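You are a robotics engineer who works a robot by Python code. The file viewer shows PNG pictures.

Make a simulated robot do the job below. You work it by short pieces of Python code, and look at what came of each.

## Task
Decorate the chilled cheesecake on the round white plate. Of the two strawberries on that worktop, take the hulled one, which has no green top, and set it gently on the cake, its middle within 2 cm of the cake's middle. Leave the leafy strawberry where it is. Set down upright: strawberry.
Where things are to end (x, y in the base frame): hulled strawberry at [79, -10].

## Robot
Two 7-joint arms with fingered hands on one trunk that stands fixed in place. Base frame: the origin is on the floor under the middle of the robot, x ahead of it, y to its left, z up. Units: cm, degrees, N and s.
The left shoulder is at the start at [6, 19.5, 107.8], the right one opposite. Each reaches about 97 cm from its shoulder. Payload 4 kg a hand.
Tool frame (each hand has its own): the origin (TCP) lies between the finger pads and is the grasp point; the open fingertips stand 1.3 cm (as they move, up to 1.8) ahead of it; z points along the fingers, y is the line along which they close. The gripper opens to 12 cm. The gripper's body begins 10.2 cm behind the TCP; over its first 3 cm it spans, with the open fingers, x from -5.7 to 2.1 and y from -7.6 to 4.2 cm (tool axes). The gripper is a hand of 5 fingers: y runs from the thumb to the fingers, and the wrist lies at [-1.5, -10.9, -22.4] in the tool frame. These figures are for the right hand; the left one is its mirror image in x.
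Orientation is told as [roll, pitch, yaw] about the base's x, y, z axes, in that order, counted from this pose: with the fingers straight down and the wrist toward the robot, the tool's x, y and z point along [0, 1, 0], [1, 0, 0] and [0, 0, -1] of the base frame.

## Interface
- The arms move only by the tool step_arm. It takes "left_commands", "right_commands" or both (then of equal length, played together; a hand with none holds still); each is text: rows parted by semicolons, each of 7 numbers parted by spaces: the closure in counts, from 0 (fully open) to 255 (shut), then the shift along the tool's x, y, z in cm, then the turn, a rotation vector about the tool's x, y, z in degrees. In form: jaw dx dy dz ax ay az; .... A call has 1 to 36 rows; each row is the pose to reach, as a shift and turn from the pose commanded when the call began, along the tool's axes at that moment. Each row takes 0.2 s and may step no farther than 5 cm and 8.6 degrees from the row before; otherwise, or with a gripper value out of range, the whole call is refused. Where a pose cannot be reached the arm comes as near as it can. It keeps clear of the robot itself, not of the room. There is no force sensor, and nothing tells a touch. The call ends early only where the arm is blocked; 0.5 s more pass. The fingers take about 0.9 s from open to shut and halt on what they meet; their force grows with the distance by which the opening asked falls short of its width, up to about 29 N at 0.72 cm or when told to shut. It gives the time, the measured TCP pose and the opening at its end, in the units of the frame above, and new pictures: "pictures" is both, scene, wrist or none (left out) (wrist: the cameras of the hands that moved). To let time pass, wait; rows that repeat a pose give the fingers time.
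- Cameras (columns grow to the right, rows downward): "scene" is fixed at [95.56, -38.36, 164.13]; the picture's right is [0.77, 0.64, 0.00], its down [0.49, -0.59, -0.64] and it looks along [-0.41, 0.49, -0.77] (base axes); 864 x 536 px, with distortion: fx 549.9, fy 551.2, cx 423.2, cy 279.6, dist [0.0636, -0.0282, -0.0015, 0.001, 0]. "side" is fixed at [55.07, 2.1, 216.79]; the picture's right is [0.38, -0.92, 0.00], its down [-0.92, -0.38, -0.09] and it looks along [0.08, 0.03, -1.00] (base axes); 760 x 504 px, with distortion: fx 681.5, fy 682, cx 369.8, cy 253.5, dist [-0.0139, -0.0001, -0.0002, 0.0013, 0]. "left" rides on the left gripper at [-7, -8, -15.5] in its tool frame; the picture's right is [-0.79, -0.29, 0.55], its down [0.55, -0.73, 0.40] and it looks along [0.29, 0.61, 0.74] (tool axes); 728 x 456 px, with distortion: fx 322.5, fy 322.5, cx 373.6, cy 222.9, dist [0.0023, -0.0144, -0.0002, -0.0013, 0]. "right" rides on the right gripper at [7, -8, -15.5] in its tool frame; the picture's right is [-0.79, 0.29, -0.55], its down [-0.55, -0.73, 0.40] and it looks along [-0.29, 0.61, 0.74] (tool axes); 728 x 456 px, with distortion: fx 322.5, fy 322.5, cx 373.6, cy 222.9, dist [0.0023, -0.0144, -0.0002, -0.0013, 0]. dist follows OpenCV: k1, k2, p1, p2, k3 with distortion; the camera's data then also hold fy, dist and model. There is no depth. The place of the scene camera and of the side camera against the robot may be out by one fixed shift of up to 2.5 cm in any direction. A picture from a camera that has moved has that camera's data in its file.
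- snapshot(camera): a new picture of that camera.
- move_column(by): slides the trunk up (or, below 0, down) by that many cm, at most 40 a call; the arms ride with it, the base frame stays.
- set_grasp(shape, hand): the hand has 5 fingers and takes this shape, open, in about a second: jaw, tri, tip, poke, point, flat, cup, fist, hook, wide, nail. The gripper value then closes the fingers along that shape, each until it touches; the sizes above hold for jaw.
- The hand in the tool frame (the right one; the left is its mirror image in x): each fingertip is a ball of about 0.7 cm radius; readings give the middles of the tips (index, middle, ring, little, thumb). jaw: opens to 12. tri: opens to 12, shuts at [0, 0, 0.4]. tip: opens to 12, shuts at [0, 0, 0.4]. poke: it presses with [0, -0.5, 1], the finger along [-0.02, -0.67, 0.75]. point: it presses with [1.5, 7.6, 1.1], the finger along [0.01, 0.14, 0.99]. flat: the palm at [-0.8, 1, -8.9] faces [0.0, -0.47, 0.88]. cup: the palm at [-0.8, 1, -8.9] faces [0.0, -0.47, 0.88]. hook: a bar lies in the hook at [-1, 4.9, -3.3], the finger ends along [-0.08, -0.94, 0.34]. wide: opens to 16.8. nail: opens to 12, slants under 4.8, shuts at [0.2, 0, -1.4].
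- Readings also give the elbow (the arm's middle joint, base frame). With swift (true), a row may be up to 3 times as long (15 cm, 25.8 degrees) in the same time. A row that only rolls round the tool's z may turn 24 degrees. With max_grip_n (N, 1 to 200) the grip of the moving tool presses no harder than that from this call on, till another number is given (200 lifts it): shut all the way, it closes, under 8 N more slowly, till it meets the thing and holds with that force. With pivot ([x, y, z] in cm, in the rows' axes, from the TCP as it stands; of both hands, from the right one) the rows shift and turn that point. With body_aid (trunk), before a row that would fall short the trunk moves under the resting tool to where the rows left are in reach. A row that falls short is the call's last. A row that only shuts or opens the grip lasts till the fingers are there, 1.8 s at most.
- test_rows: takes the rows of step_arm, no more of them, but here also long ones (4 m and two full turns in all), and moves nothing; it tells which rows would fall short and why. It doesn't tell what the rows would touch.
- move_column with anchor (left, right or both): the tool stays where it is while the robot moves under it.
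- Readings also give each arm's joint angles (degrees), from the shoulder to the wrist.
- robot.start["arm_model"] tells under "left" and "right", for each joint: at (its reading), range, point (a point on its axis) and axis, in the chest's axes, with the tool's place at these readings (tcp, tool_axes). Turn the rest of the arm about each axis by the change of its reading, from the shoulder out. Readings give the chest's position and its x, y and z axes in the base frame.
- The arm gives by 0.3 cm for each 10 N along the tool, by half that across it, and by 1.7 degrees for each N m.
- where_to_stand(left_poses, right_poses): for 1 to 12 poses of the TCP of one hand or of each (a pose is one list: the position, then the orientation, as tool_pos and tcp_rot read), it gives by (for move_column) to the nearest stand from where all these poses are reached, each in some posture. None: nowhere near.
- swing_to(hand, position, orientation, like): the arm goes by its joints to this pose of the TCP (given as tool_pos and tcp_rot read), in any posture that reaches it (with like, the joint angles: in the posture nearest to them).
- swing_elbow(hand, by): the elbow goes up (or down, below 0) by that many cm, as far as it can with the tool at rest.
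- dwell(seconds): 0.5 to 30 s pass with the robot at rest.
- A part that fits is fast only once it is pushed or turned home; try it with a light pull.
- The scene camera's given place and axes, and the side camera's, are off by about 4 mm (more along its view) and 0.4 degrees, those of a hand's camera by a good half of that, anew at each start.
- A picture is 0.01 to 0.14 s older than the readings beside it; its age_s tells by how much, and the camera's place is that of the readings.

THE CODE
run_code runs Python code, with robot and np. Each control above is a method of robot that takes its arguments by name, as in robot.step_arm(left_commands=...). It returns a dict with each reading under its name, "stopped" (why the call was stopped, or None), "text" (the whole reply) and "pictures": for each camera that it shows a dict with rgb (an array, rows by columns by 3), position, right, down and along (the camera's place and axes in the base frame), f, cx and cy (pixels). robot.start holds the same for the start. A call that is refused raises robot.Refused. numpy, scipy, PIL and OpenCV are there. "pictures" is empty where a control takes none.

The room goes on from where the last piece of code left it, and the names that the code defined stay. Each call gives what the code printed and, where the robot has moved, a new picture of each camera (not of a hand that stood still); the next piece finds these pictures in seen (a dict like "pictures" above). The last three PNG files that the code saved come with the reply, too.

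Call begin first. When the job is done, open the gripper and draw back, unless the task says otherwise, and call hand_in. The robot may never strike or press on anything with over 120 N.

Request:
begin()

```text
The code runs in /workdir/runs/start0.
time: 0.0
left_tool_pos: [50.81, 25.15, 119.54]
left_tcp_rot: [0.0, 0.1, 0.0]
left_opening: 11.97
left_shape: jaw
left_fingertips: [[-0.61, 6.68, 0.46], [1.08, 6.69, 0.53], [2.77, 6.78, 0.02], [4.28, 6.89, -1.76], [-0.01, -6.83, 0.19]]
left_joint angles: [-5.8, -9.8, 10.2, 112.8, -32.8, 48.3, 25.4]
left_elbow: [3.68, 31.52, 141.44]
right_tool_pos: [52.98, -20.24, 112.78]
right_tcp_rot: [-0.1, 0.1, 0.1]
right_opening: 11.98
right_shape: jaw
right_fingertips: [[0.6, 6.73, 0.45], [-1.14, 6.63, 0.55], [-2.75, 6.74, 0.01], [-4.34, 6.89, -1.83], [0.05, -6.71, 0.11]]
right_joint angles: [-6.2, -4.1, 11.9, 121.3, -44.1, 38.7, 41.0]
right_elbow: [6.9, -30.69, 141.5]
trunk travel left (down, up): [-50.0, 9.0]
chest position: [0.27, 0.01, 107.84]
chest axes: [[1.0, 0.0, -0.001], [0.0, 1.0, -0.0001], [0.001, 0.0001, 1.0]]
at 0 s; pictures: scene, right, left, side
```

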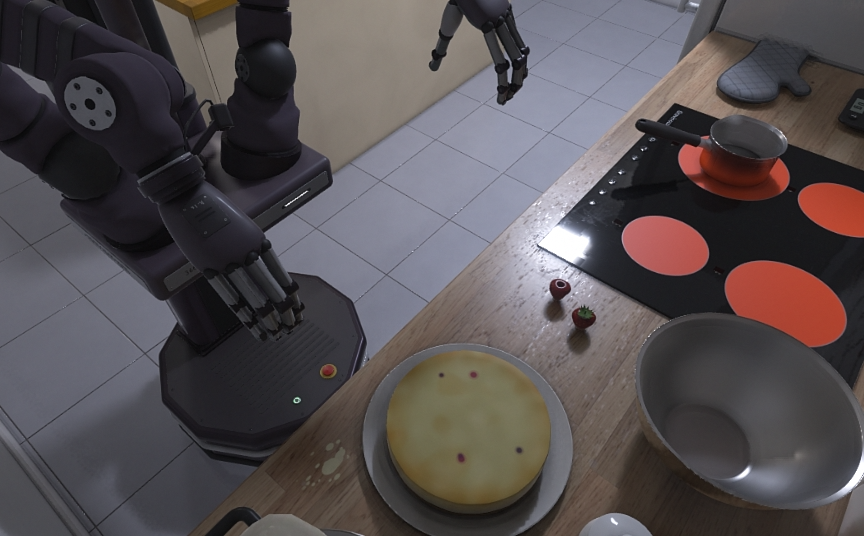

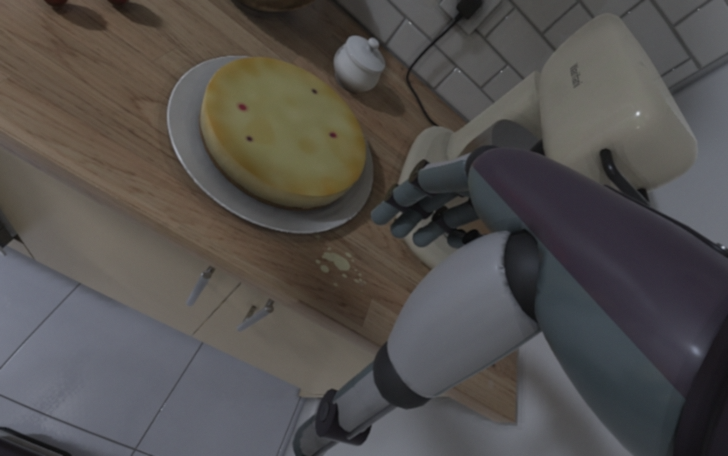

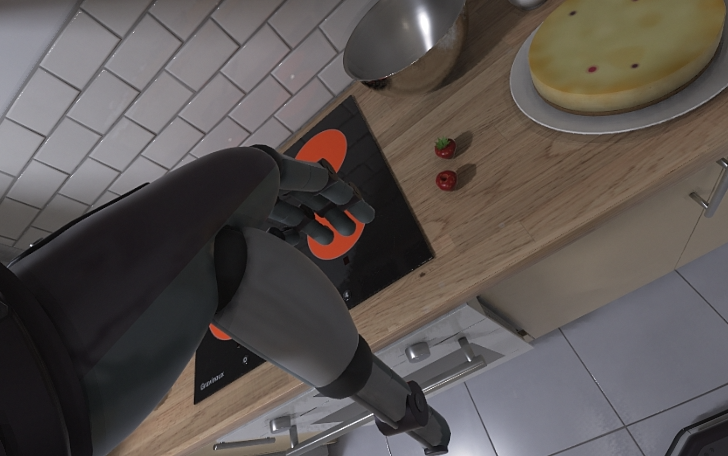

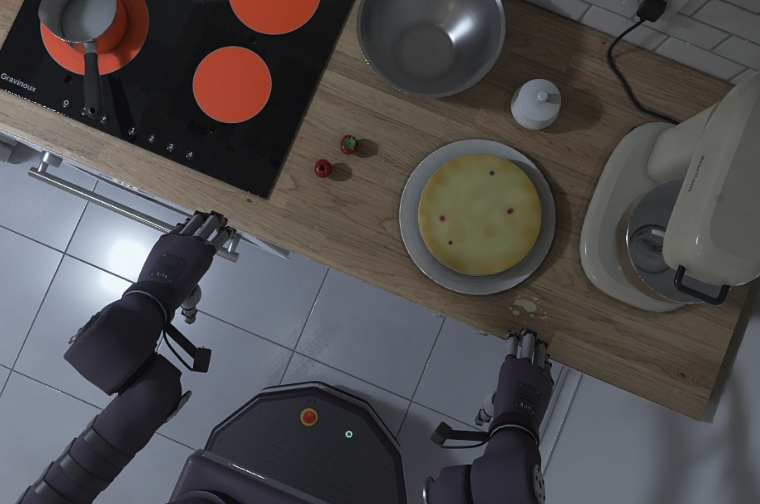

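```python
import cv2, json
from PIL import Image
st=robot.start
print(st.keys())
P0=st['pictures']
for k,v in P0.items():
    print(k,{a:(b if a!='rgb' else b.shape) for a,b in v.items()})
print(st['arm_model'])
def crop(p,c,r,s,name):
    im=Image.fromarray(p['rgb']).crop((c[0]-r,c[1]-r,c[0]+r,c[1]+r)).resize((2*r*s,2*r*s),Image.BICUBIC)
    im.save(name); return im
crop(P0['scene'],(570,303),40,10,'a.png')
crop(P0['side'],(336,157),40,10,'b.png')
crop(P0['left'],(446,164),40,10,'c.png')
```

```text
dict_keys(['stopped', 'text', 'time', 'left_tool_pos', 'left_tcp_rot', 'left_opening', 'left_shape', 'left_fingertips', 'left_joint angles', 'left_elbow', 'right_tool_pos', 'right_tcp_rot', 'right_opening', 'right_shape', 'right_fingertips', 'right_joint angles', 'right_elbow', 'trunk travel left (down, up)', 'chest position', 'chest axes', 'pictures', 'arm_model'])
scene {'position': array([ 95.56, -38.36, 164.13]), 'right': array([0.7676, 0.6409, 0.    ]), 'down': array([ 0.4918, -0.589 , -0.6412]), 'along': array([-0.411 ,  0.4922, -0.7674]), 'f': 549.9, 'cx': 423.2, 'cy': 279.6, 'fy': 551.2, 'dist': array([ 0.0636, -0.0282, -0.0015,  0.001 ,  0.    ]), 'model': 'radial', 'age_s': 0.028, 'rgb': (536, 864, 3)}
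right {'position': array([ 44.94, -13.2 , 128.25]), 'right': array([ 0.2923, -0.7853,  0.5458]), 'down': array([-0.735 , -0.5497, -0.3971]), 'along': array([ 0.6118, -0.2852, -0.7378]), 'f': 322.5, 'cx': 373.6, 'cy': 222.9, 'fy': 322.5, 'dist': array([ 0.0023, -0.0144, -0.0002, -0.0013,  0.    ]), 'model': 'radial', 'age_s': 0.028, 'rgb': (456, 728, 3)}
left {'position': array([ 42.9 ,  18.25, 135.05]), 'right': array([-0.292 , -0.7846, -0.5469]), 'down': array([-0.7342,  0.5503, -0.3976]), 'along': array([ 0.613 ,  0.2854, -0.7368]), 'f': 322.5, 'cx': 373.6, 'cy': 222.9, 'fy': 322.5, 'dist': array([ 0.0023, -0.0144, -0.0002, -0.0013,  0.    ]), 'model': 'radial', 'age_s': 0.046, 'rgb': (456, 728, 3)}
side {'position': array([ 55.07,   2.1 , 216.79]), 'right': array([ 0.3842, -0.9232,  0.    ]), 'down': array([-0.9196, -0.3827, -0.0893]), 'along': array([ 0.0825,  0.0343, -0.996 ]), 'f': 681.5, 'cx': 369.8, 'cy': 253.5, 'fy': 682.0, 'dist': array([-0.0139, -0.0001, -0.0002,  0.0013,  0.    ]), 'model': 'radial', 'age_s': 0.024, 'rgb': (504, 760, 3)}
{'left': {'at': [-5.77, -9.77, 10.19, 112.75, -32.78, 48.34, 25.44], 'range': [[-129.0, 129.0], [-84.0, 118.0], [-147.0, 147.0], [2.0, 147.0], [-164.0, 164.0], [-115.0, 115.0], [-172.0, 172.0]], 'point': [[5.91, 13.76, -15.58], [5.89, 19.45, 0.04], [4.1, 23.19, 9.76], [3.48, 31.17, 33.39], [14.9, 28.47, 35.55], [39.71, 26.61, 34.25], [43.93, 26.61, 28.67]], 'axis': [[-0.0009, 0.3428, 0.9394], [0.1009, 0.9346, -0.341], [0.1697, -0.3539, -0.9198], [0.2727, 0.9137, -0.3012], [-0.939, 0.321, 0.1237], [0.3429, 0.9031, 0.2587], [-0.6027, 0.0002, 0.798]], 'slides': [False, False, False, False, False, False, False], 'tcp': [50.59, 25.11, 11.9], 'tool_axes': [[0.0, 1.0, -0.0002], [1.0, 0.0, 0.0011], [0.0011, -0.0002, -1.0]]}, 'right':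 {'at': [-6.22, -4.06, 11.92, 121.33, -44.13, 38.71, 40.98], 'range': [[-129.0, 129.0], [-84.0, 118.0], [-147.0, 147.0], [2.0, 147.0], [-164.0, 164.0], [-115.0, 115.0], [-172.0, 172.0]], 'point': [[5.91, -13.77, -15.58], [5.89, -19.47, 0.03], [5.14, -23.17, 9.91], [6.95, -30.77, 33.6], [18.16, -26.72, 33.12], [41.92, -21.73, 27.54], [46.14, -21.72, 21.95]], 'axis': [[0.0009, 0.343, -0.9394], [-0.1087, 0.9338, 0.3409], [-0.0713, -0.3493, 0.9343], [-0.3112, 0.8977, 0.3119], [0.8466, 0.411, -0.3382], [-0.524, 0.7549, -0.3944], [0.6023, 0.001, -0.7983]], 'slides': [False, False, False, False, False, False, False], 'tcp': [52.8, -20.2, 5.18], 'tool_axes': [[-0.0007, 1.0, 0.0007], [1.0, 0.0007, 0.0006], [0.0006, 0.0007, -1.0]]}}
at 0 s; pictures: a.png, b.png, c.png
```

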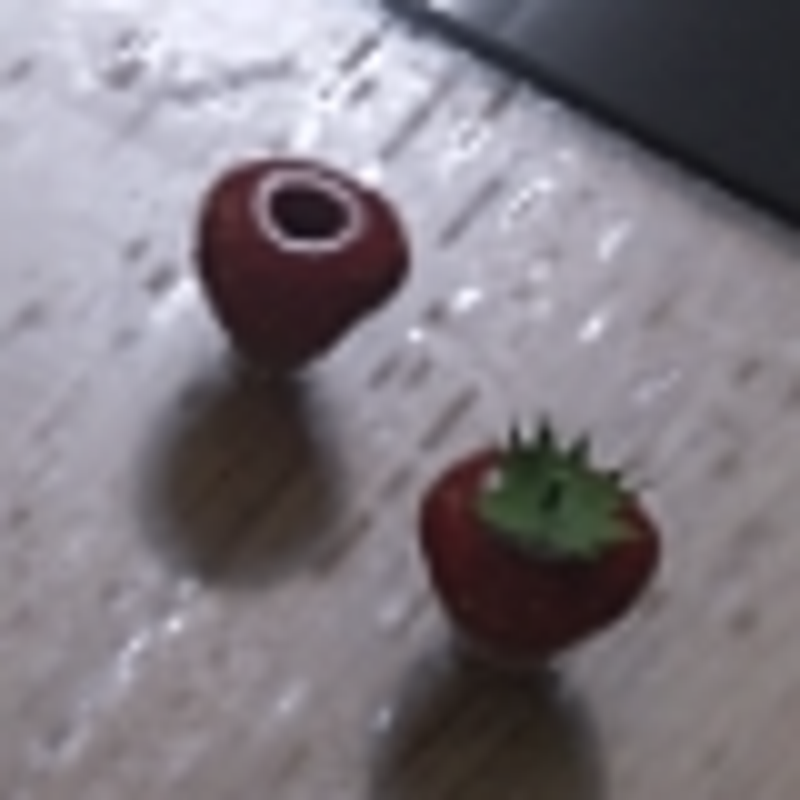

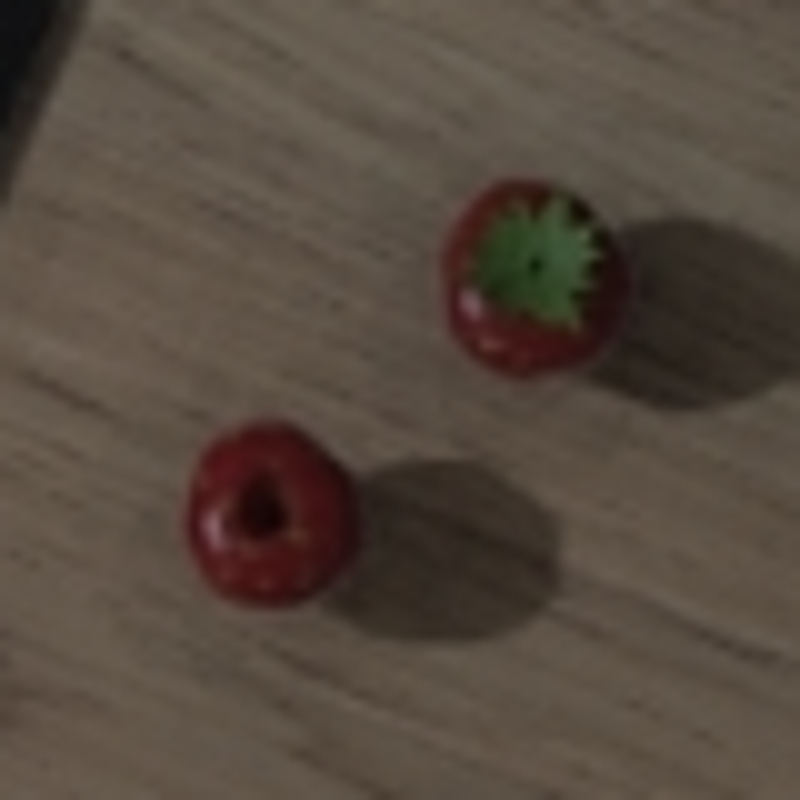

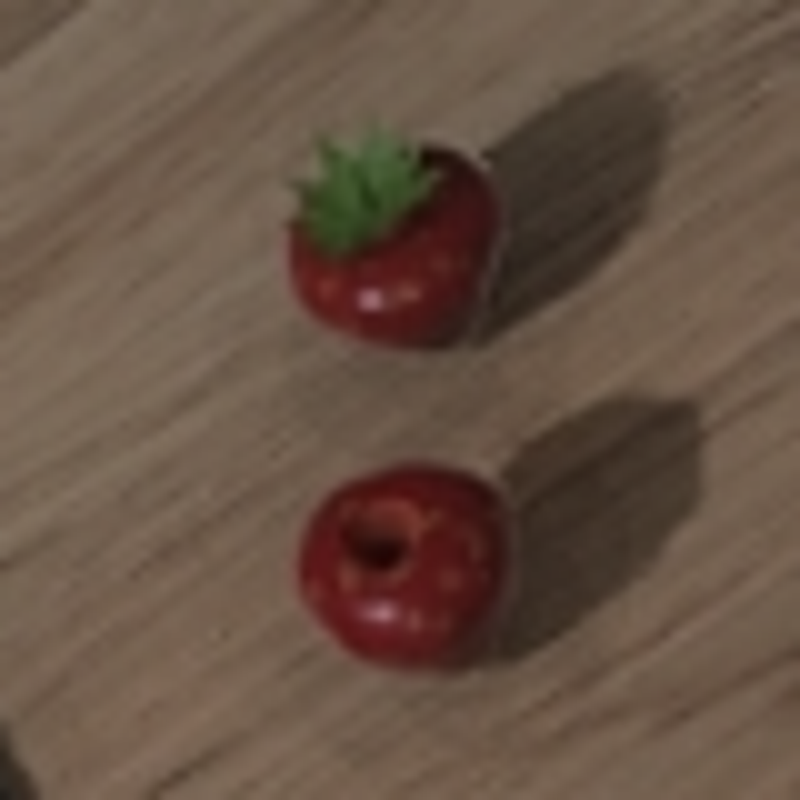

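```python
from scipy.spatial.transform import Rotation as Rot
from scipy.optimize import least_squares
def Kof(p): return np.array([[p['f'],0,p['cx']],[0,p['fy'],p['cy']],[0,0,1.]])
def ray(p,uv):
    n=cv2.undistortPoints(np.array([[uv]],float),Kof(p),np.array(p['dist'],float))[0,0]
    d=n[0]*p['right']+n[1]*p['down']+p['along']; return np.array(p['position'],float),d/np.linalg.norm(d)
def proj(p,X):
    X=np.atleast_2d(np.array(X,float))-p['position']
    C=np.stack([X@p['right'],X@p['down'],X@p['along']],1)
    uv,_=cv2.projectPoints(C,np.zeros(3),np.zeros(3),Kof(p),np.array(p['dist'],float))
    return uv[:,0].squeeze()
def tri(obs):
    A=np.zeros((3,3));b=np.zeros(3);rs=[]
    for p,uv in obs:
        o,d=ray(p,uv);M=np.eye(3)-np.outer(d,d);A+=M;b+=M@o;rs.append((o,M))
    X=np.linalg.solve(A,b)
    return X.round(2),[round(float(np.linalg.norm(M@(X-o))),2) for o,M in rs]
def onz(p,uv,z):
    o,d=ray(p,uv); return o+d*(z-o[2])/d[2]
hole={'scene':(530+30.8-.5,263+21-.5),'side':(296+26-.5,117+51-.5),'left':(406+37.8-.5,124+53.5-.5)}
print('hole',tri([(P0[k],v) for k,v in hole.items()]))
print('hole sc/side',tri([(P0[k],hole[k]) for k in ['scene','side']]))
leaf={'scene':(530+55-.5,263+50-.5),'side':(296+53.5-.5,117+26.5-.5),'left':(406+36.5-.5,124+19.5-.5)}
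print('leaf',tri([(P0[k],v) for k,v in leaf.items()]))
sp={'A':{'scene':(473,375),'side':(442.5,218),'left':(592,69),'right':(242,107)},
'B':{'scene':(441.5,375),'side':(450.5,242.5),'left':(635,66),'right':(249.5,138.5)},
'C':{'scene':(461,457.5),'side':(510,211),'right':(332.5,134.5)},
'D':{'scene':(519,450),'side':(492,173),'left':(572.5,13.5),'right':(314,91.5)}}
for n,s in sp.items():
    print(n,tri([(P0[k],v) for k,v in s.items()]), tri([(P0[k],s[k]) for k in ['scene','side']]), tri([(P0[k],s[k]) for k in ['left','right']]) if 'left' in s else '')
print('hob corner',tri([(P0['scene'],(538,245)),(P0['side'],(268,198)),(P0['left'],(435,257))]))
print('spill',tri([(P0['scene'],(333,462)),(P0['side'],(527,304)),(P0['right'],(337,261))]))
```

```text
hole (array([76.15, 20.24, 94.46]), [0.25, 0.31, 0.09])
hole sc/side (array([76.14, 20.36, 94.31]), [0.27, 0.27])
leaf (array([82.16, 17.38, 94.67]), [0.28, 0.33, 0.07])
A (array([75.68, -3.59, 95.58]), [0.23, 0.44, 0.23, 0.45]) (array([75.79, -3.42, 95.97]), [0.21, 0.21]) (array([75.65, -3.85, 95.4 ]), [0.23, 0.23])
B (array([72.17, -6.58, 95.58]), [0.32, 0.43, 0.25, 0.5]) (array([72.33, -6.34, 95.99]), [0.12, 0.12]) (array([72.15, -6.94, 95.33]), [0.17, 0.17])
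C (array([ 81.56, -14.28,  95.59]), [0.34, 0.38, 0.6]) (array([ 81.63, -14.03,  96.12]), [0.13, 0.13]) 
D (array([86.69, -8.74, 95.71]), [0.32, 0.41, 0.15, 0.53]) (array([86.73, -8.52, 96.21]), [0.17, 0.17]) (array([87.07, -9.13, 95.22]), [0.18, 0.18])
hob corner (array([67.34, 28.07, 90.88]), [0.24, 0.46, 0.39])
spill (array([ 67.46, -24.21,  90.52]), [0.44, 0.63, 0.86])
at 0 s; pictures: none, as the robot has not moved
```

```python
def cakefit(p,z,seed):
    hsv=cv2.cvtColor(p['rgb'],cv2.COLOR_RGB2HSV)
    m=((hsv[...,0]>17)&(hsv[...,0]<35)&(hsv[...,1]>95)&(hsv[...,2]>70)).astype(np.uint8)
    m=cv2.morphologyEx(m,cv2.MORPH_OPEN,np.ones((3,3)))
    n,l=cv2.connectedComponents(m); m=(l==l[seed[1],seed[0]]).astype(np.uint8)
    c=max(cv2.findContours(m,cv2.RETR_EXTERNAL,cv2.CHAIN_APPROX_NONE)[0],key=len)[:,0]
    X=np.array([onz(p,uv.astype(float),z)[:2] for uv in c])
    r=least_squares(lambda q:np.linalg.norm(X-q[:2],axis=1)-q[2],[79,-10,11],loss='soft_l1',f_scale=.1)
    return r.x,np.std(r.fun)
print(cakefit(P0['side'],95.9,(480,200)))
def show(r,h='left'):
    print('t',r['time'],'stopped',r['stopped'])
    for k in ['tool_pos','tcp_rot','opening','fingertips','joint angles','elbow']: print(' ',k,r[h+'_'+k])
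r=robot.set_grasp(shape='tri',hand='left');show(r)
for j in (100,140,180,200):
    r=robot.step_arm(left_commands=f'{j} 0 0 0 0 0 0');print(j,r['left_opening'],r['left_fingertips'])
r=robot.step_arm(left_commands=f'130 0 0 0 0 0 0')
for poses in ([[76.1,20.2,93,0,0,20],[76.1,20.2,105,0,0,20],[79,-10,105,0,0,-20],[79,-10,98,0,0,-20]],[[76.1,20.2,93,0,0,0],[79,-10,105,0,0,0],[79,-10,98,0,0,0]]):
    print(robot.where_to_stand(left_poses=poses)['text'])
```

```text
(array([68.56249651,  5.98161907, 68.1831639 ]), np.float64(11.43247722475447))
t 0.9 stopped None
  tool_pos [50.78, 25.17, 119.57]
  tcp_rot [0.0, 0.1, 0.0]
  opening 12.0
  fingertips [[-0.91, 6.66, 0.5], [0.94, 6.69, 0.47], [2.45, -1.11, -5.81], [3.78, -1.23, -6.68], [0.02, -6.76, 0.07]]
  joint angles [-5.8, -9.8, 10.2, 112.7, -32.7, 48.4, 25.4]
  elbow [3.68, 31.52, 141.44]
100 7.21 [[-0.86, 4.41, 0.43], [0.84, 4.29, 0.3], [2.5, -0.98, -6.65], [3.59, -1.15, -7.32], [0.02, -4.41, 0.35]]
140 5.33 [[-0.72, 3.37, 0.48], [0.92, 3.35, 0.47], [2.5, -0.98, -6.65], [3.69, -1.01, -7.34], [-0.05, -3.37, 0.33]]
180 3.5 [[-0.77, 2.42, 0.29], [0.88, 2.53, 0.47], [2.33, -1.2, -6.6], [3.69, -1.01, -7.34], [0.01, -2.59, 0.39]]
200 2.49 [[-0.9, 2.02, 0.6], [0.89, 2.06, 0.5], [2.37, -1.01, -6.65], [3.66, -1.07, -7.27], [-0.07, -2.1, 0.36]]
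by: None
by: None
at 8 s; pictures: scene, left, side
```

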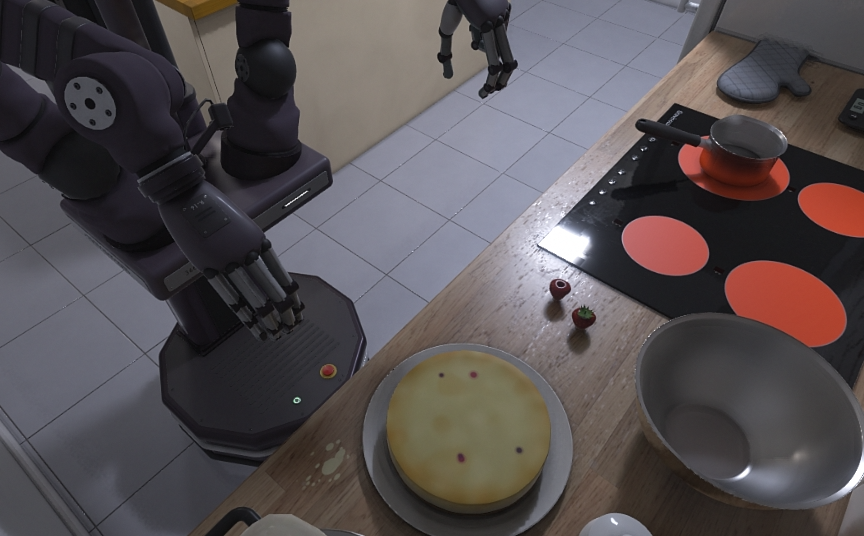

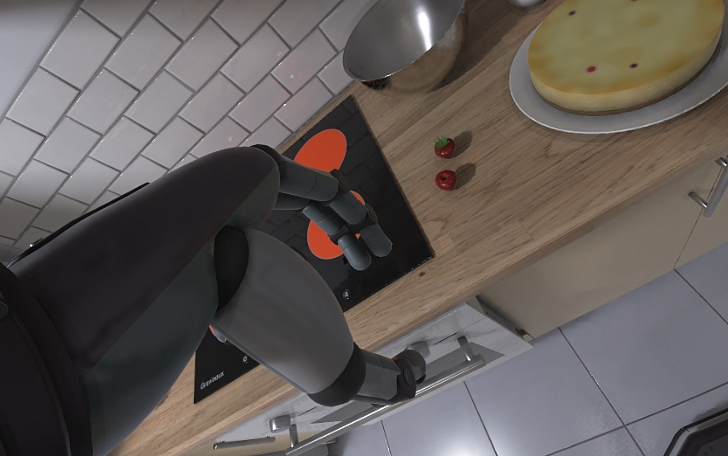

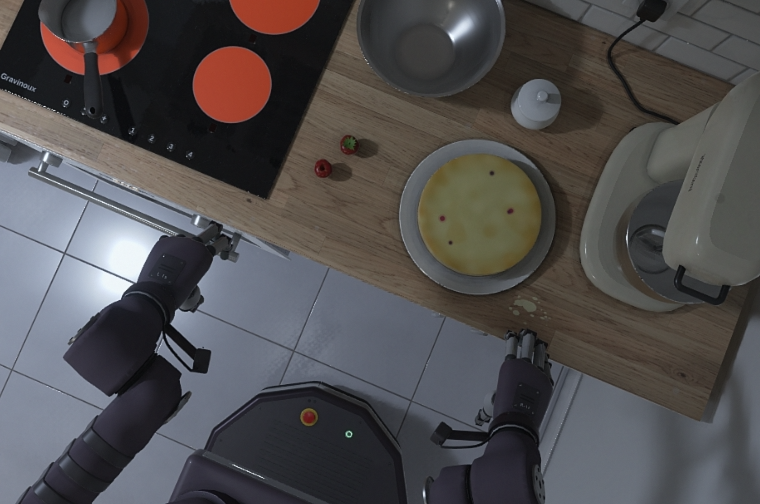

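```python
for hand in ['left','right']:
  for nm,pos in (('berry',[76.1,20.2,93.5]),('cake',[79,-10,98.5]),('cake+',[79,-10,102.5])):
    for pitch in (0,-10,-20):
        out=[]
        for yaw in (-40,-20,0,20,40):
            r=robot.where_to_stand(**{hand+'_poses':[pos+[0,pitch,yaw]]})
            out.append((yaw,r['by']))
        print(hand,nm,pitch,out)
```

```text
left berry 0 [(-40, 0.0), (-20, 0.0), (0, 0.0), (20, 0.0), (40, 0.0)]
left berry -10 [(-40, 0.0), (-20, 0.0), (0, 0.0), (20, 0.0), (40, 0.0)]
left berry -20 [(-40, 0.0), (-20, 0.0), (0, 0.0), (20, 0.0), (40, 0.0)]
left cake 0 [(-40, None), (-20, None), (0, None), (20, None), (40, None)]
left cake -10 [(-40, 0.0), (-20, 0.0), (0, 0.0), (20, 0.0), (40, None)]
left cake -20 [(-40, 0.0), (-20, 0.0), (0, 0.0), (20, -10.0), (40, None)]
left cake+ 0 [(-40, None), (-20, None), (0, None), (20, None), (40, None)]
left cake+ -10 [(-40, 0.0), (-20, 0.0), (0, 0.0), (20, None), (40, None)]
left cake+ -20 [(-40, 0.0), (-20, 0.0), (0, 0.0), (20, None), (40, None)]
right berry 0 [(-40, None), (-20, None), (0, None), (20, None), (40, None)]
right berry -10 [(-40, None), (-20, None), (0, 0.0), (20, 0.0), (40, 0.0)]
right berry -20 [(-40, None), (-20, None), (0, 0.0), (20, 0.0), (40, 0.0)]
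right cake 0 [(-40, 0.0), (-20, 0.0), (0, 0.0), (20, 0.0), (40, 0.0)]
right cake -10 [(-40, 0.0), (-20, 0.0), (0, 0.0), (20, 0.0), (40, 0.0)]
right cake -20 [(-40, 0.0), (-20, 0.0), (0, 0.0), (20, 0.0), (40, 0.0)]
right cake+ 0 [(-40, 0.0), (-20, 0.0), (0, 0.0), (20, 0.0), (40, 0.0)]
right cake+ -10 [(-40, 0.0), (-20, 0.0), (0, 0.0), (20, 0.0), (40, 0.0)]
right cake+ -20 [(-40, 0.0), (-20, 0.0), (0, 0.0), (20, 0.0), (40, 0.0)]
at 8 s; pictures: scene, side
```

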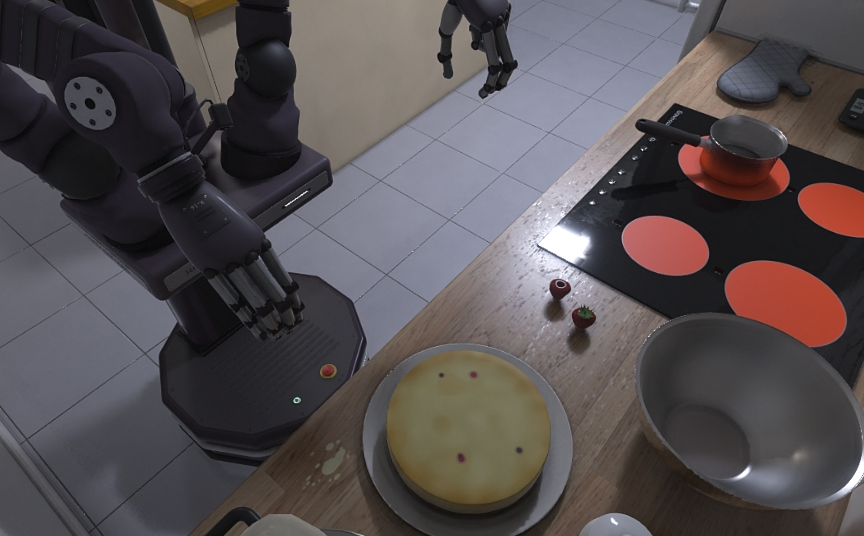

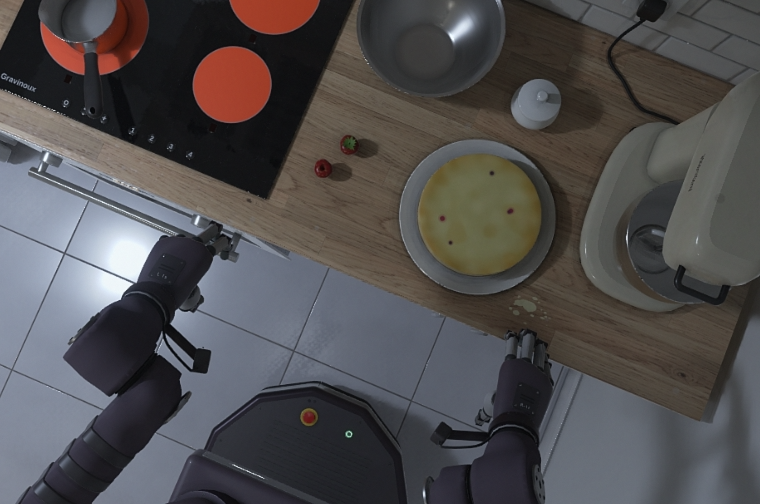

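```python
R0=np.array([[0,1,0],[1,0,0],[0,0,-1.]]).T
def Rm(rpy): return Rot.from_euler('xyz',rpy,degrees=True).as_matrix()@R0
last=robot.dwell(seconds=0.5)
jaw={'left':130,'right':0}
def pose(h): return np.array(last[h+'_tool_pos'],float),Rm(last[h+'_tcp_rot'])
def rows_to(h,p,rpy=None,v=2.5,w=5,j=None,n=None,ease=True):
    p0,Ra=pose(h); Rb=Ra if rpy is None else Rm(rpy)
    d=Ra.T@(np.array(p,float)-p0); rv=Rot.from_matrix(Ra.T@Rb).as_rotvec(degrees=True)
    k=1.5 if ease else 1
    n=n or int(min(36,max(2,np.ceil(k*max(np.linalg.norm(d)/v,np.linalg.norm(rv)/w)))))
    j=jaw[h] if j is None else j
    rows=[]
    for i in range(1,n+1):
        s=i/n
        if ease: s=s*s*(3-2*s)
        rows.append(f'{j} '+' '.join(f'{x:.3f}' for x in np.r_[d*s,rv*s]))
    return ';'.join(rows)
def go(h,p,rpy=None,pictures=None,quiet=False,extra={},**k):
    global last
    a={h+'_commands':rows_to(h,p,rpy,**k)}
    if pictures:a['pictures']=pictures
    last=robot.step_arm(**a,**extra)
    if not quiet: print(h,last['stopped'],last[h+'_tool_pos'],last[h+'_tcp_rot'],last[h+'_opening'],last[h+'_joint angles'],'elbow',last[h+'_elbow'],'chest',last['chest position'])
    return last
def test(h,p,rpy=None,**k): print(robot.test_rows(**{h+'_commands':rows_to(h,p,rpy,**k)})['text'])
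test('left',[65,28,102],[0,-50,0])
for pitch in (-5,-7,-10,-12):
    print(pitch,[(z,yaw,robot.where_to_stand(right_poses=[[76.1,20.2,z,0,pitch,yaw]])['by']) for z in (93.5,101) for yaw in (20,30,40)])
pts=[(418.5,214),(541,214),(480,153.5),(479,275)]
crop(P0['side'],(479,214),85,5,'a.png')
```

```text
every row is in reach
left fingertips at the last pose, as now bent (base frame): [[67.7, 27.1, 104.4], [67.7, 28.9, 104.4], [59.3, 30.4, 105.4], [58.7, 31.7, 105.8], [62.9, 28.0, 98.9]]
-5 [(93.5, 20, 0.0), (93.5, 30, 0.0), (93.5, 40, None), (101, 20, None), (101, 30, None), (101, 40, None)]
-7 [(93.5, 20, 0.0), (93.5, 30, 0.0), (93.5, 40, 0.0), (101, 20, 0.0), (101, 30, 0.0), (101, 40, None)]
-10 [(93.5, 20, 0.0), (93.5, 30, 0.0), (93.5, 40, 0.0), (101, 20, 0.0), (101, 30, 0.0), (101, 40, 0.0)]
-12 [(93.5, 20, 0.0), (93.5, 30, 0.0), (93.5, 40, 0.0), (101, 20, 0.0), (101, 30, 0.0), (101, 40, 0.0)]
at 8 s; pictures: scene, side, a.png
```

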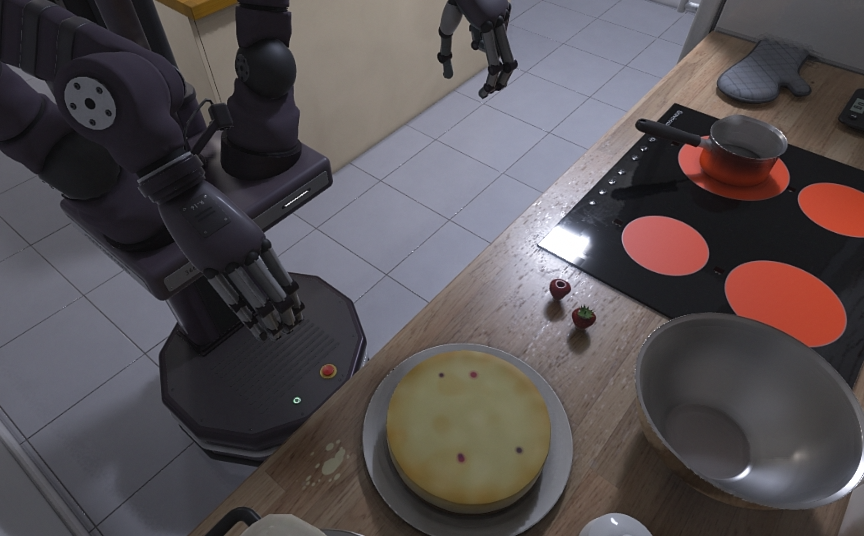

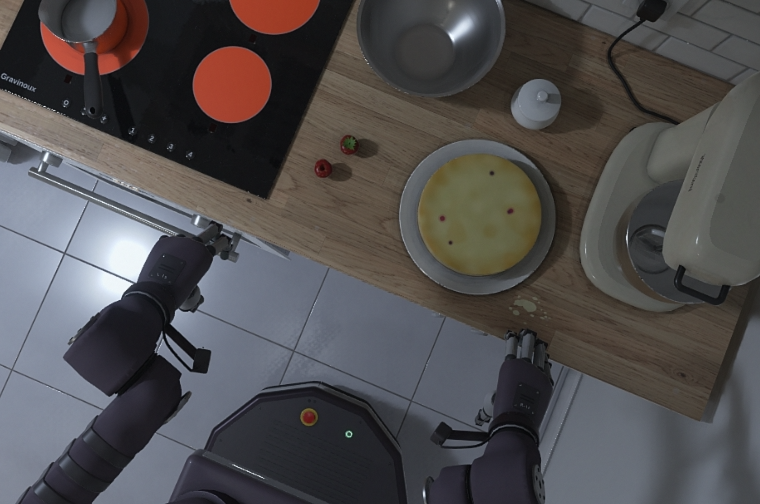

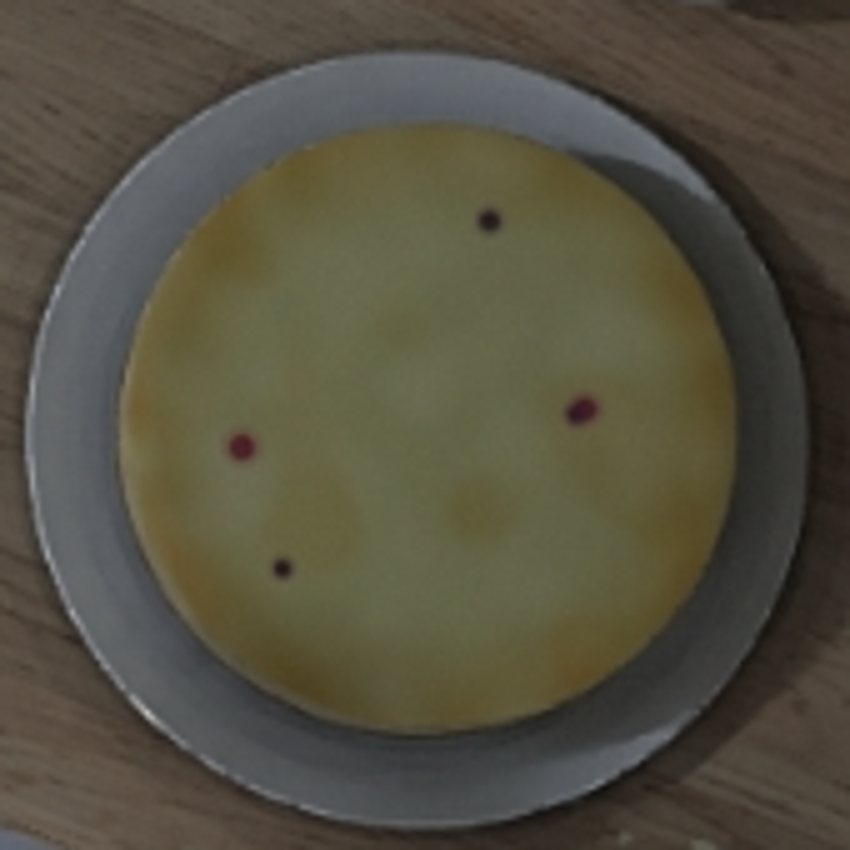

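```python
print('cake mid side',onz(P0['side'],(394+432/5-.5,129+426/5-.5),95.9))
r=go('left',[65,28,102],[0,-50,0],pictures='wrist')
L1=r['pictures']['left']
uv=proj(L1,[76.15,20.2,92.5]);print(uv,L1['position'])
crop(L1,uv.astype(int),40,10,'a.png')
```

```text
cake mid side [79.25452967 -9.18348069 95.9       ]
left None [64.94, 27.94, 102.01] [-0.1, -49.9, 0.2] 5.72 [70.4, 33.4, 74.5, 131.3, 4.5, -50.2, -54.8] elbow [16.36, 45.93, 128.71] chest [0.13, 0.06, 107.75]
[550.37740801 290.8863317 ] [ 47.95  20.96 105.82]
at 15 s; pictures: scene, left, side, a.png
```

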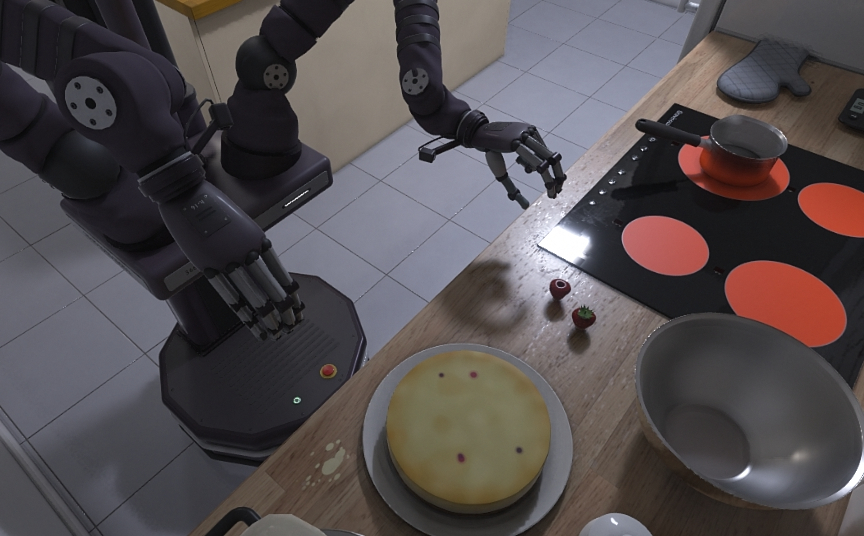

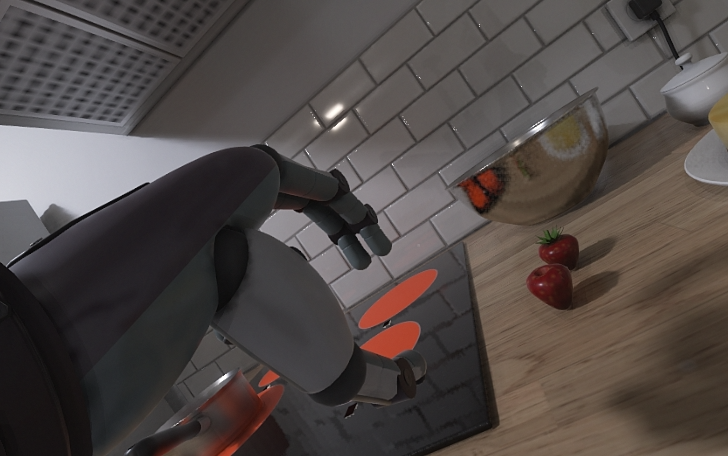

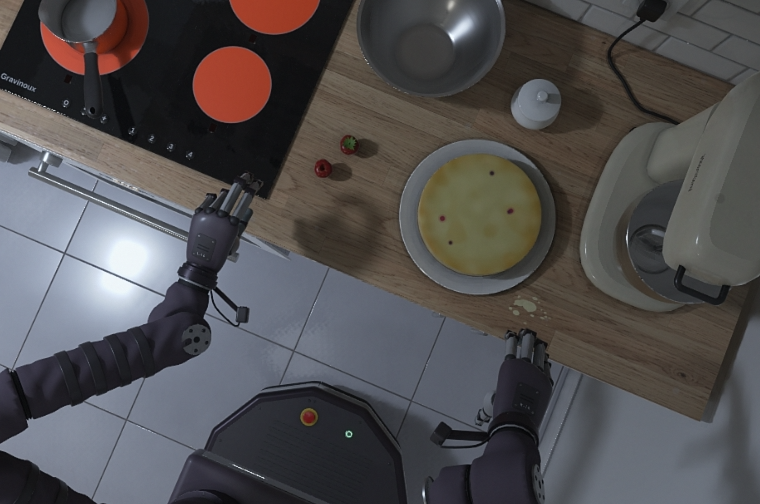

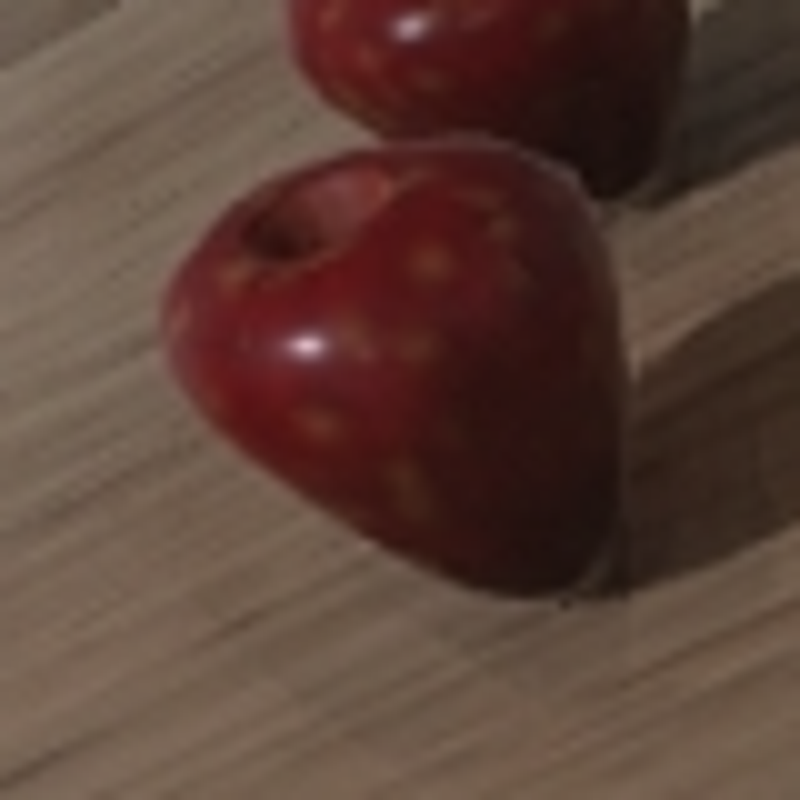

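```python
from PIL import ImageDraw
def rect(p,c,half=3.5,s=110,name=None,horizontal=False,grid=True):
    c=np.array(c,float); a=c-p['position']; a[2]=0; a/=np.linalg.norm(a)
    u=np.array([a[1],-a[0],0]); v=np.array([0,0,-1.])
    if horizontal: u=np.array([0,-1.,0]); v=np.array([-1.,0,0])
    N=int(2*half*s); g=(np.arange(N)-N/2+.5)/s
    U,V=np.meshgrid(g,g); X=c+U[...,None]*u+V[...,None]*v
    uv=proj(p,X.reshape(-1,3)).reshape(N,N,2).astype(np.float32)
    im=cv2.remap(p['rgb'],uv[...,0],uv[...,1],cv2.INTER_CUBIC)
    im=(255*(im/255.)**0.7).astype(np.uint8)
    im=Image.fromarray(im);d=ImageDraw.Draw(im)
    if grid:
      for k in range(-int(half),int(half)+1):
        q=N/2+k*s
        d.line([(q,0),(q,N)],fill=(0,255,255) if k==0 else (150,150,150));d.line([(0,q),(N,q)],fill=(0,255,255) if k==0 else (150,150,150))
        d.text((2,q),f'{(c[0] if horizontal else c[2])-k:.1f}',fill=(255,255,0))
        if horizontal: d.text((q,2),f'{c[1]-k:.1f}',fill=(255,255,0))
    if name: im.save(name)
    return im
h1=(510+31.8-.5,250+21.8-.5)
print(tri([(L1,h1),(P0['left'],hole['left'])]))
rect(L1,[76.15,20.2,92.5],name='a.png')
last=robot.set_grasp(shape='tri',hand='right')
jaw['right']=120
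test('right',[68,3,108],[0,-10,25])
```

```text
(array([76.28, 20.03, 94.29]), [0.13, 0.13])
every row is in reach
right fingertips at the last pose, as now bent (base frame): [[73.7, 6.6, 108.8], [74.4, 4.9, 108.8], [67.0, -0.2, 114.0], [67.5, -1.5, 114.4], [62.0, 0.2, 106.8]]
at 16 s; pictures: scene, side, a.png
```

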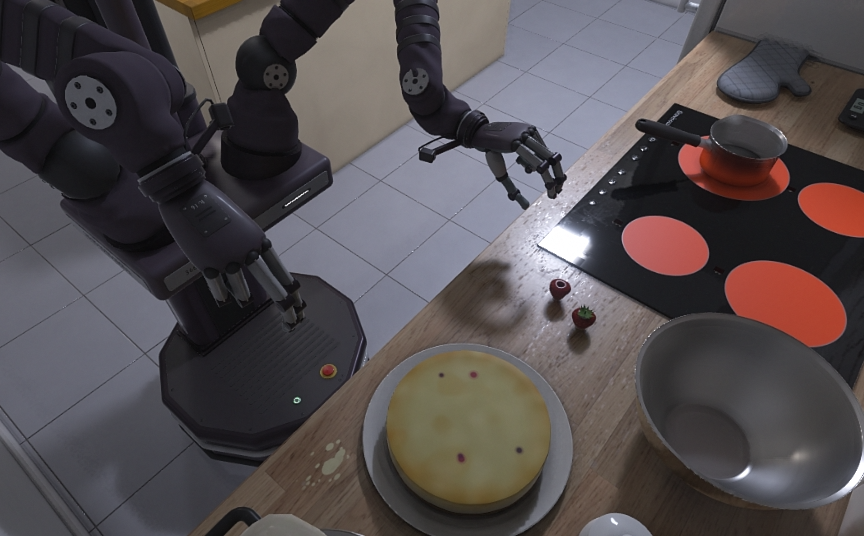

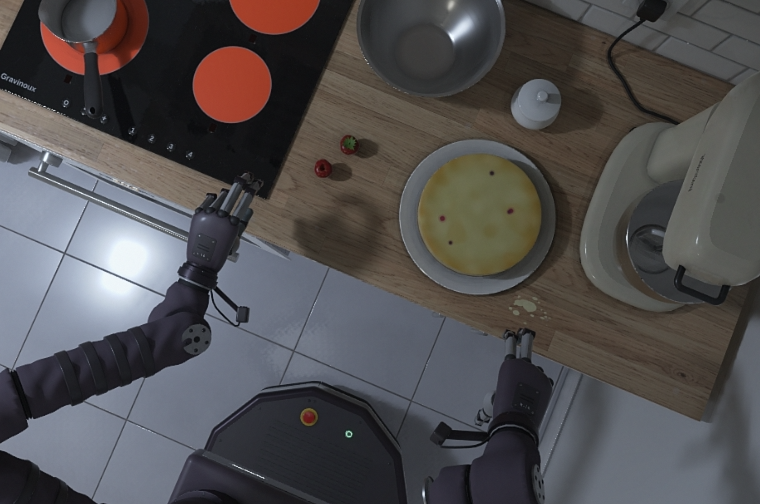

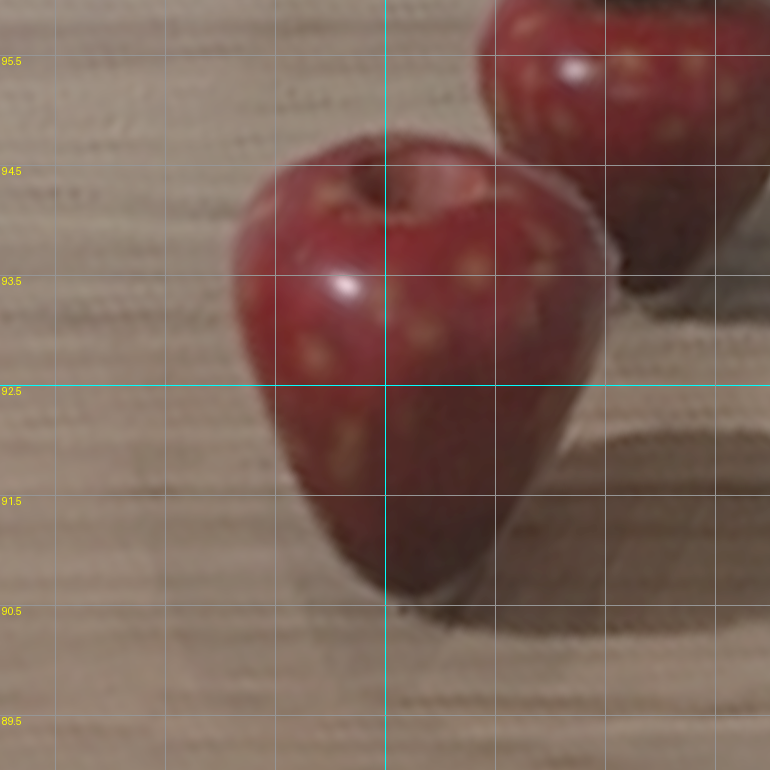

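```python
r=go('left',[62,37,101],[0,-52,-20],pictures='wrist'); L2=r['pictures']['left']
r=go('right',[72,-12,108],[0,-7,25],pictures='wrist'); Ra=r['pictures']['right']
r=go('right',[72,1,106],[0,-7,25],pictures='wrist'); Rb=r['pictures']['right']
r=go('right',[70,12,102],[0,-7,25],pictures='wrist'); Rc=r['pictures']['right']
Image.fromarray(Ra['rgb']).save('a.png');Image.fromarray(Rb['rgb']).save('b.png')
```

```text
left None [62.06, 37.02, 100.97] [-0.4, -51.9, -19.7] 5.72 [99.3, 56.7, 90.2, 125.8, -44.7, -11.4, -35.2] elbow [4.91, 53.77, 116.04] chest [0.08, 0.2, 107.73]
right None [71.92, -12.24, 108.01] [0.2, -6.8, 24.7] 6.45 [1.3, 27.6, 20.4, 90.0, -35.2, 29.0, 7.6] elbow [25.37, -28.53, 135.88] chest [0.11, 0.1, 107.81]
right None [72.0, 1.15, 106.04] [-0.1, -7.0, 25.3] 6.45 [-17.8, 35.0, 9.0, 89.2, -45.9, 25.4, 27.8] elbow [28.05, -21.28, 135.27] chest [0.12, 0.14, 107.81]
right None [70.07, 11.93, 101.93] [-0.1, -7.3, 24.8] 6.45 [-33.6, 43.2, -2.9, 89.5, -54.7, 20.0, 47.9] elbow [28.74, -13.52, 134.38] chest [0.15, 0.17, 107.75]
at 27 s; pictures: scene, right, left, side, a.png, b.png
```

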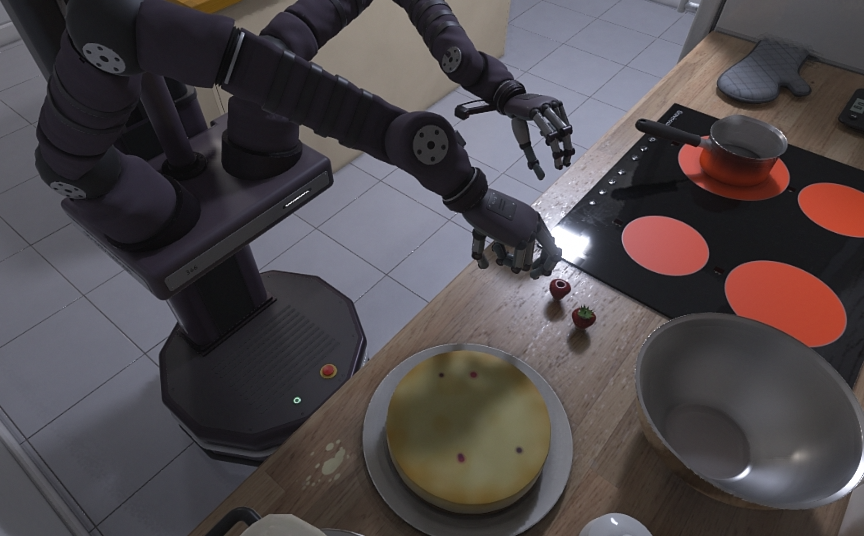

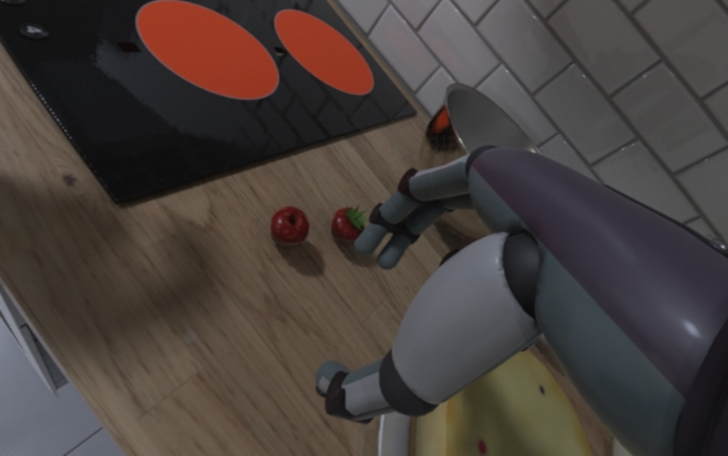

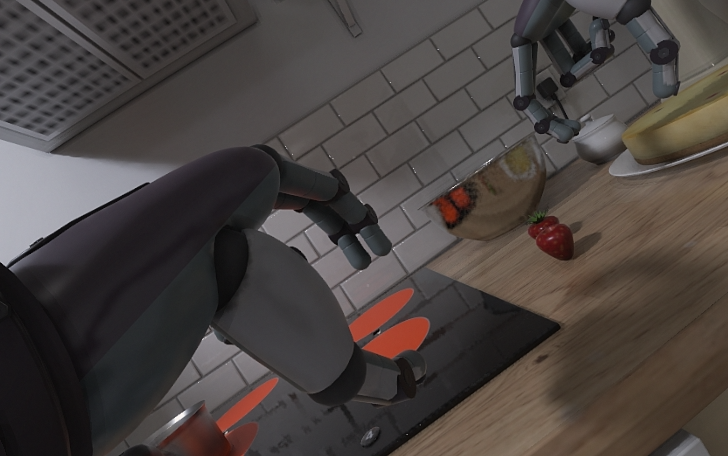

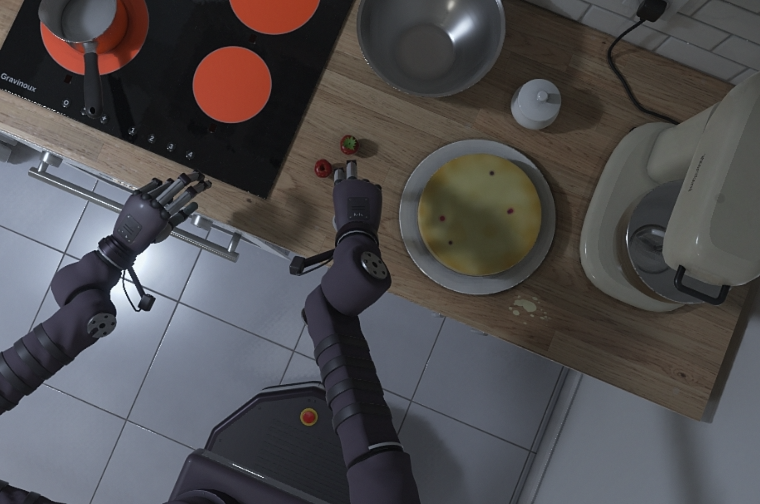

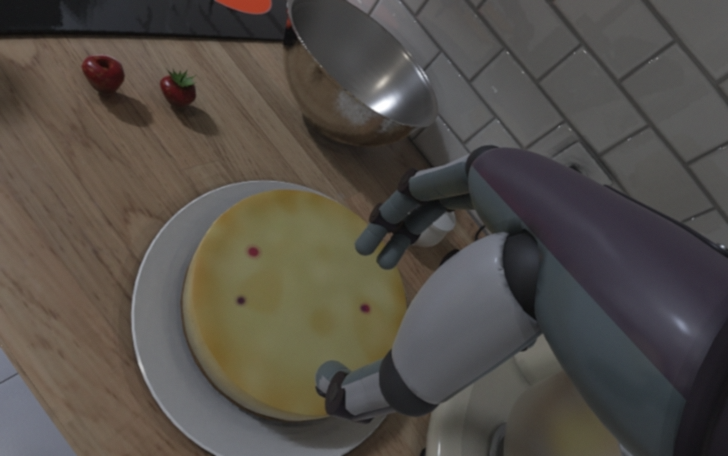

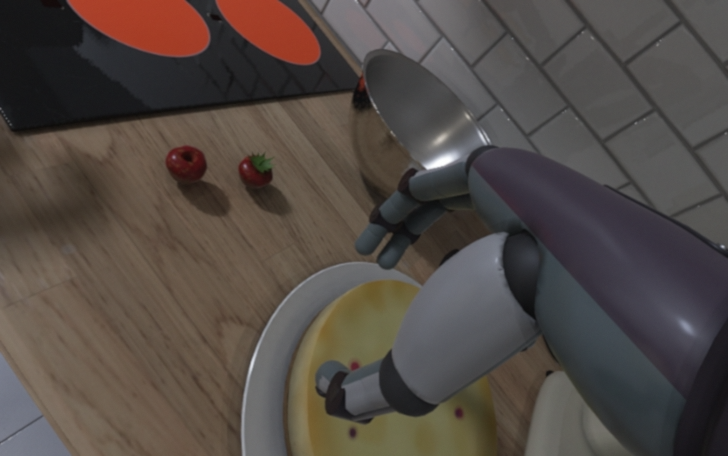

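```python
def tile(ims,name):
    W=sum(i.width for i in ims);H=max(i.height for i in ims);o=Image.new('RGB',(W,H));x=0
    for i in ims:o.paste(i,(x,0));x+=i.width
    o.save(name)
B=np.array([76.25,20.0,93.3])
tile([rect(p,[76.25,20,94.3],half=3,s=80,horizontal=True) for p in (Ra,Rb,Rc)],'a.png')
tile([rect(p,[76.25,20,92.5],half=3,s=80) for p in (Ra,Rb,Rc)],'b.png')
def spot(p,uv,r=7):
    u,v=int(round(uv[0])),int(round(uv[1])); g=p['rgb'][v-r:v+r+1,u-r:u+r+1,1].astype(float)
    w=np.clip(np.median(g)-g-0.35*(np.median(g)-g.min()),0,None); yy,xx=np.mgrid[-r:r+1,-r:r+1]
    return (u+(w*xx).sum()/w.sum(),v+(w*yy).sum()/w.sum())
obsR={'A':[(P0['right'],(242,107)),(Ra,(253,252)),(Rc,(482,447))],'B':[(P0['right'],(249.5,138.5)),(Ra,(241,300)),(Rb,(352,432))],'C':[(P0['right'],(332.5,134.5)),(Ra,(365,308)),(Rb,(459,412))],'D':[(P0['right'],(314,91.5)),(Rc,(542,390))]}
for k,o in obsR.items(): print(k,tri([(p,spot(p,uv)) for p,uv in o]))
print('hob corner',tri([(Rb,(14,131)),(Rc,(118,204))]))
last=robot.dwell(seconds=.5)
def tips(h):
    p,R=pose(h); return p+np.array(last[h+'_fingertips'])@R.T
def overlay(p,h,name,c=None,r=110,s=4):
    T=tips(h)[[0,1,4]]; uv=proj(p,T)
    c=uv.mean(0).astype(int) if c is None else c
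    im=crop(p,c,r,s,name); d=ImageDraw.Draw(im)
    for X,q in zip(T,uv):
        rad=p['f']*0.7/((X-p['position'])@p['along'])*s; x,y=(q+.5-(np.array(c)-r))*s
        d.ellipse([x-rad,y-rad,x+rad,y+rad],outline=(0,255,0))
    im.save(name); return im
Lc=robot.snapshot(camera='left')['pictures']['left']
tile([overlay(Rc,'right','c.png'),overlay(Lc,'right','c.png')],'c.png')
```

```text
A (array([74.85, -4.14, 96.11]), [0.13, 0.12, 0.03])
B (array([71.39, -7.15, 96.13]), [0.15, 0.1, 0.06])
C (array([ 80.78, -14.9 ,  96.13]), [0.15, 0.11, 0.04])
D (array([85.76, -9.19, 96.16]), [0.04, 0.04])
hob corner (array([66.4 , 27.29, 91.24]), [0.02, 0.02])
at 27 s; pictures: scene, side, a.png, b.png, c.png
```

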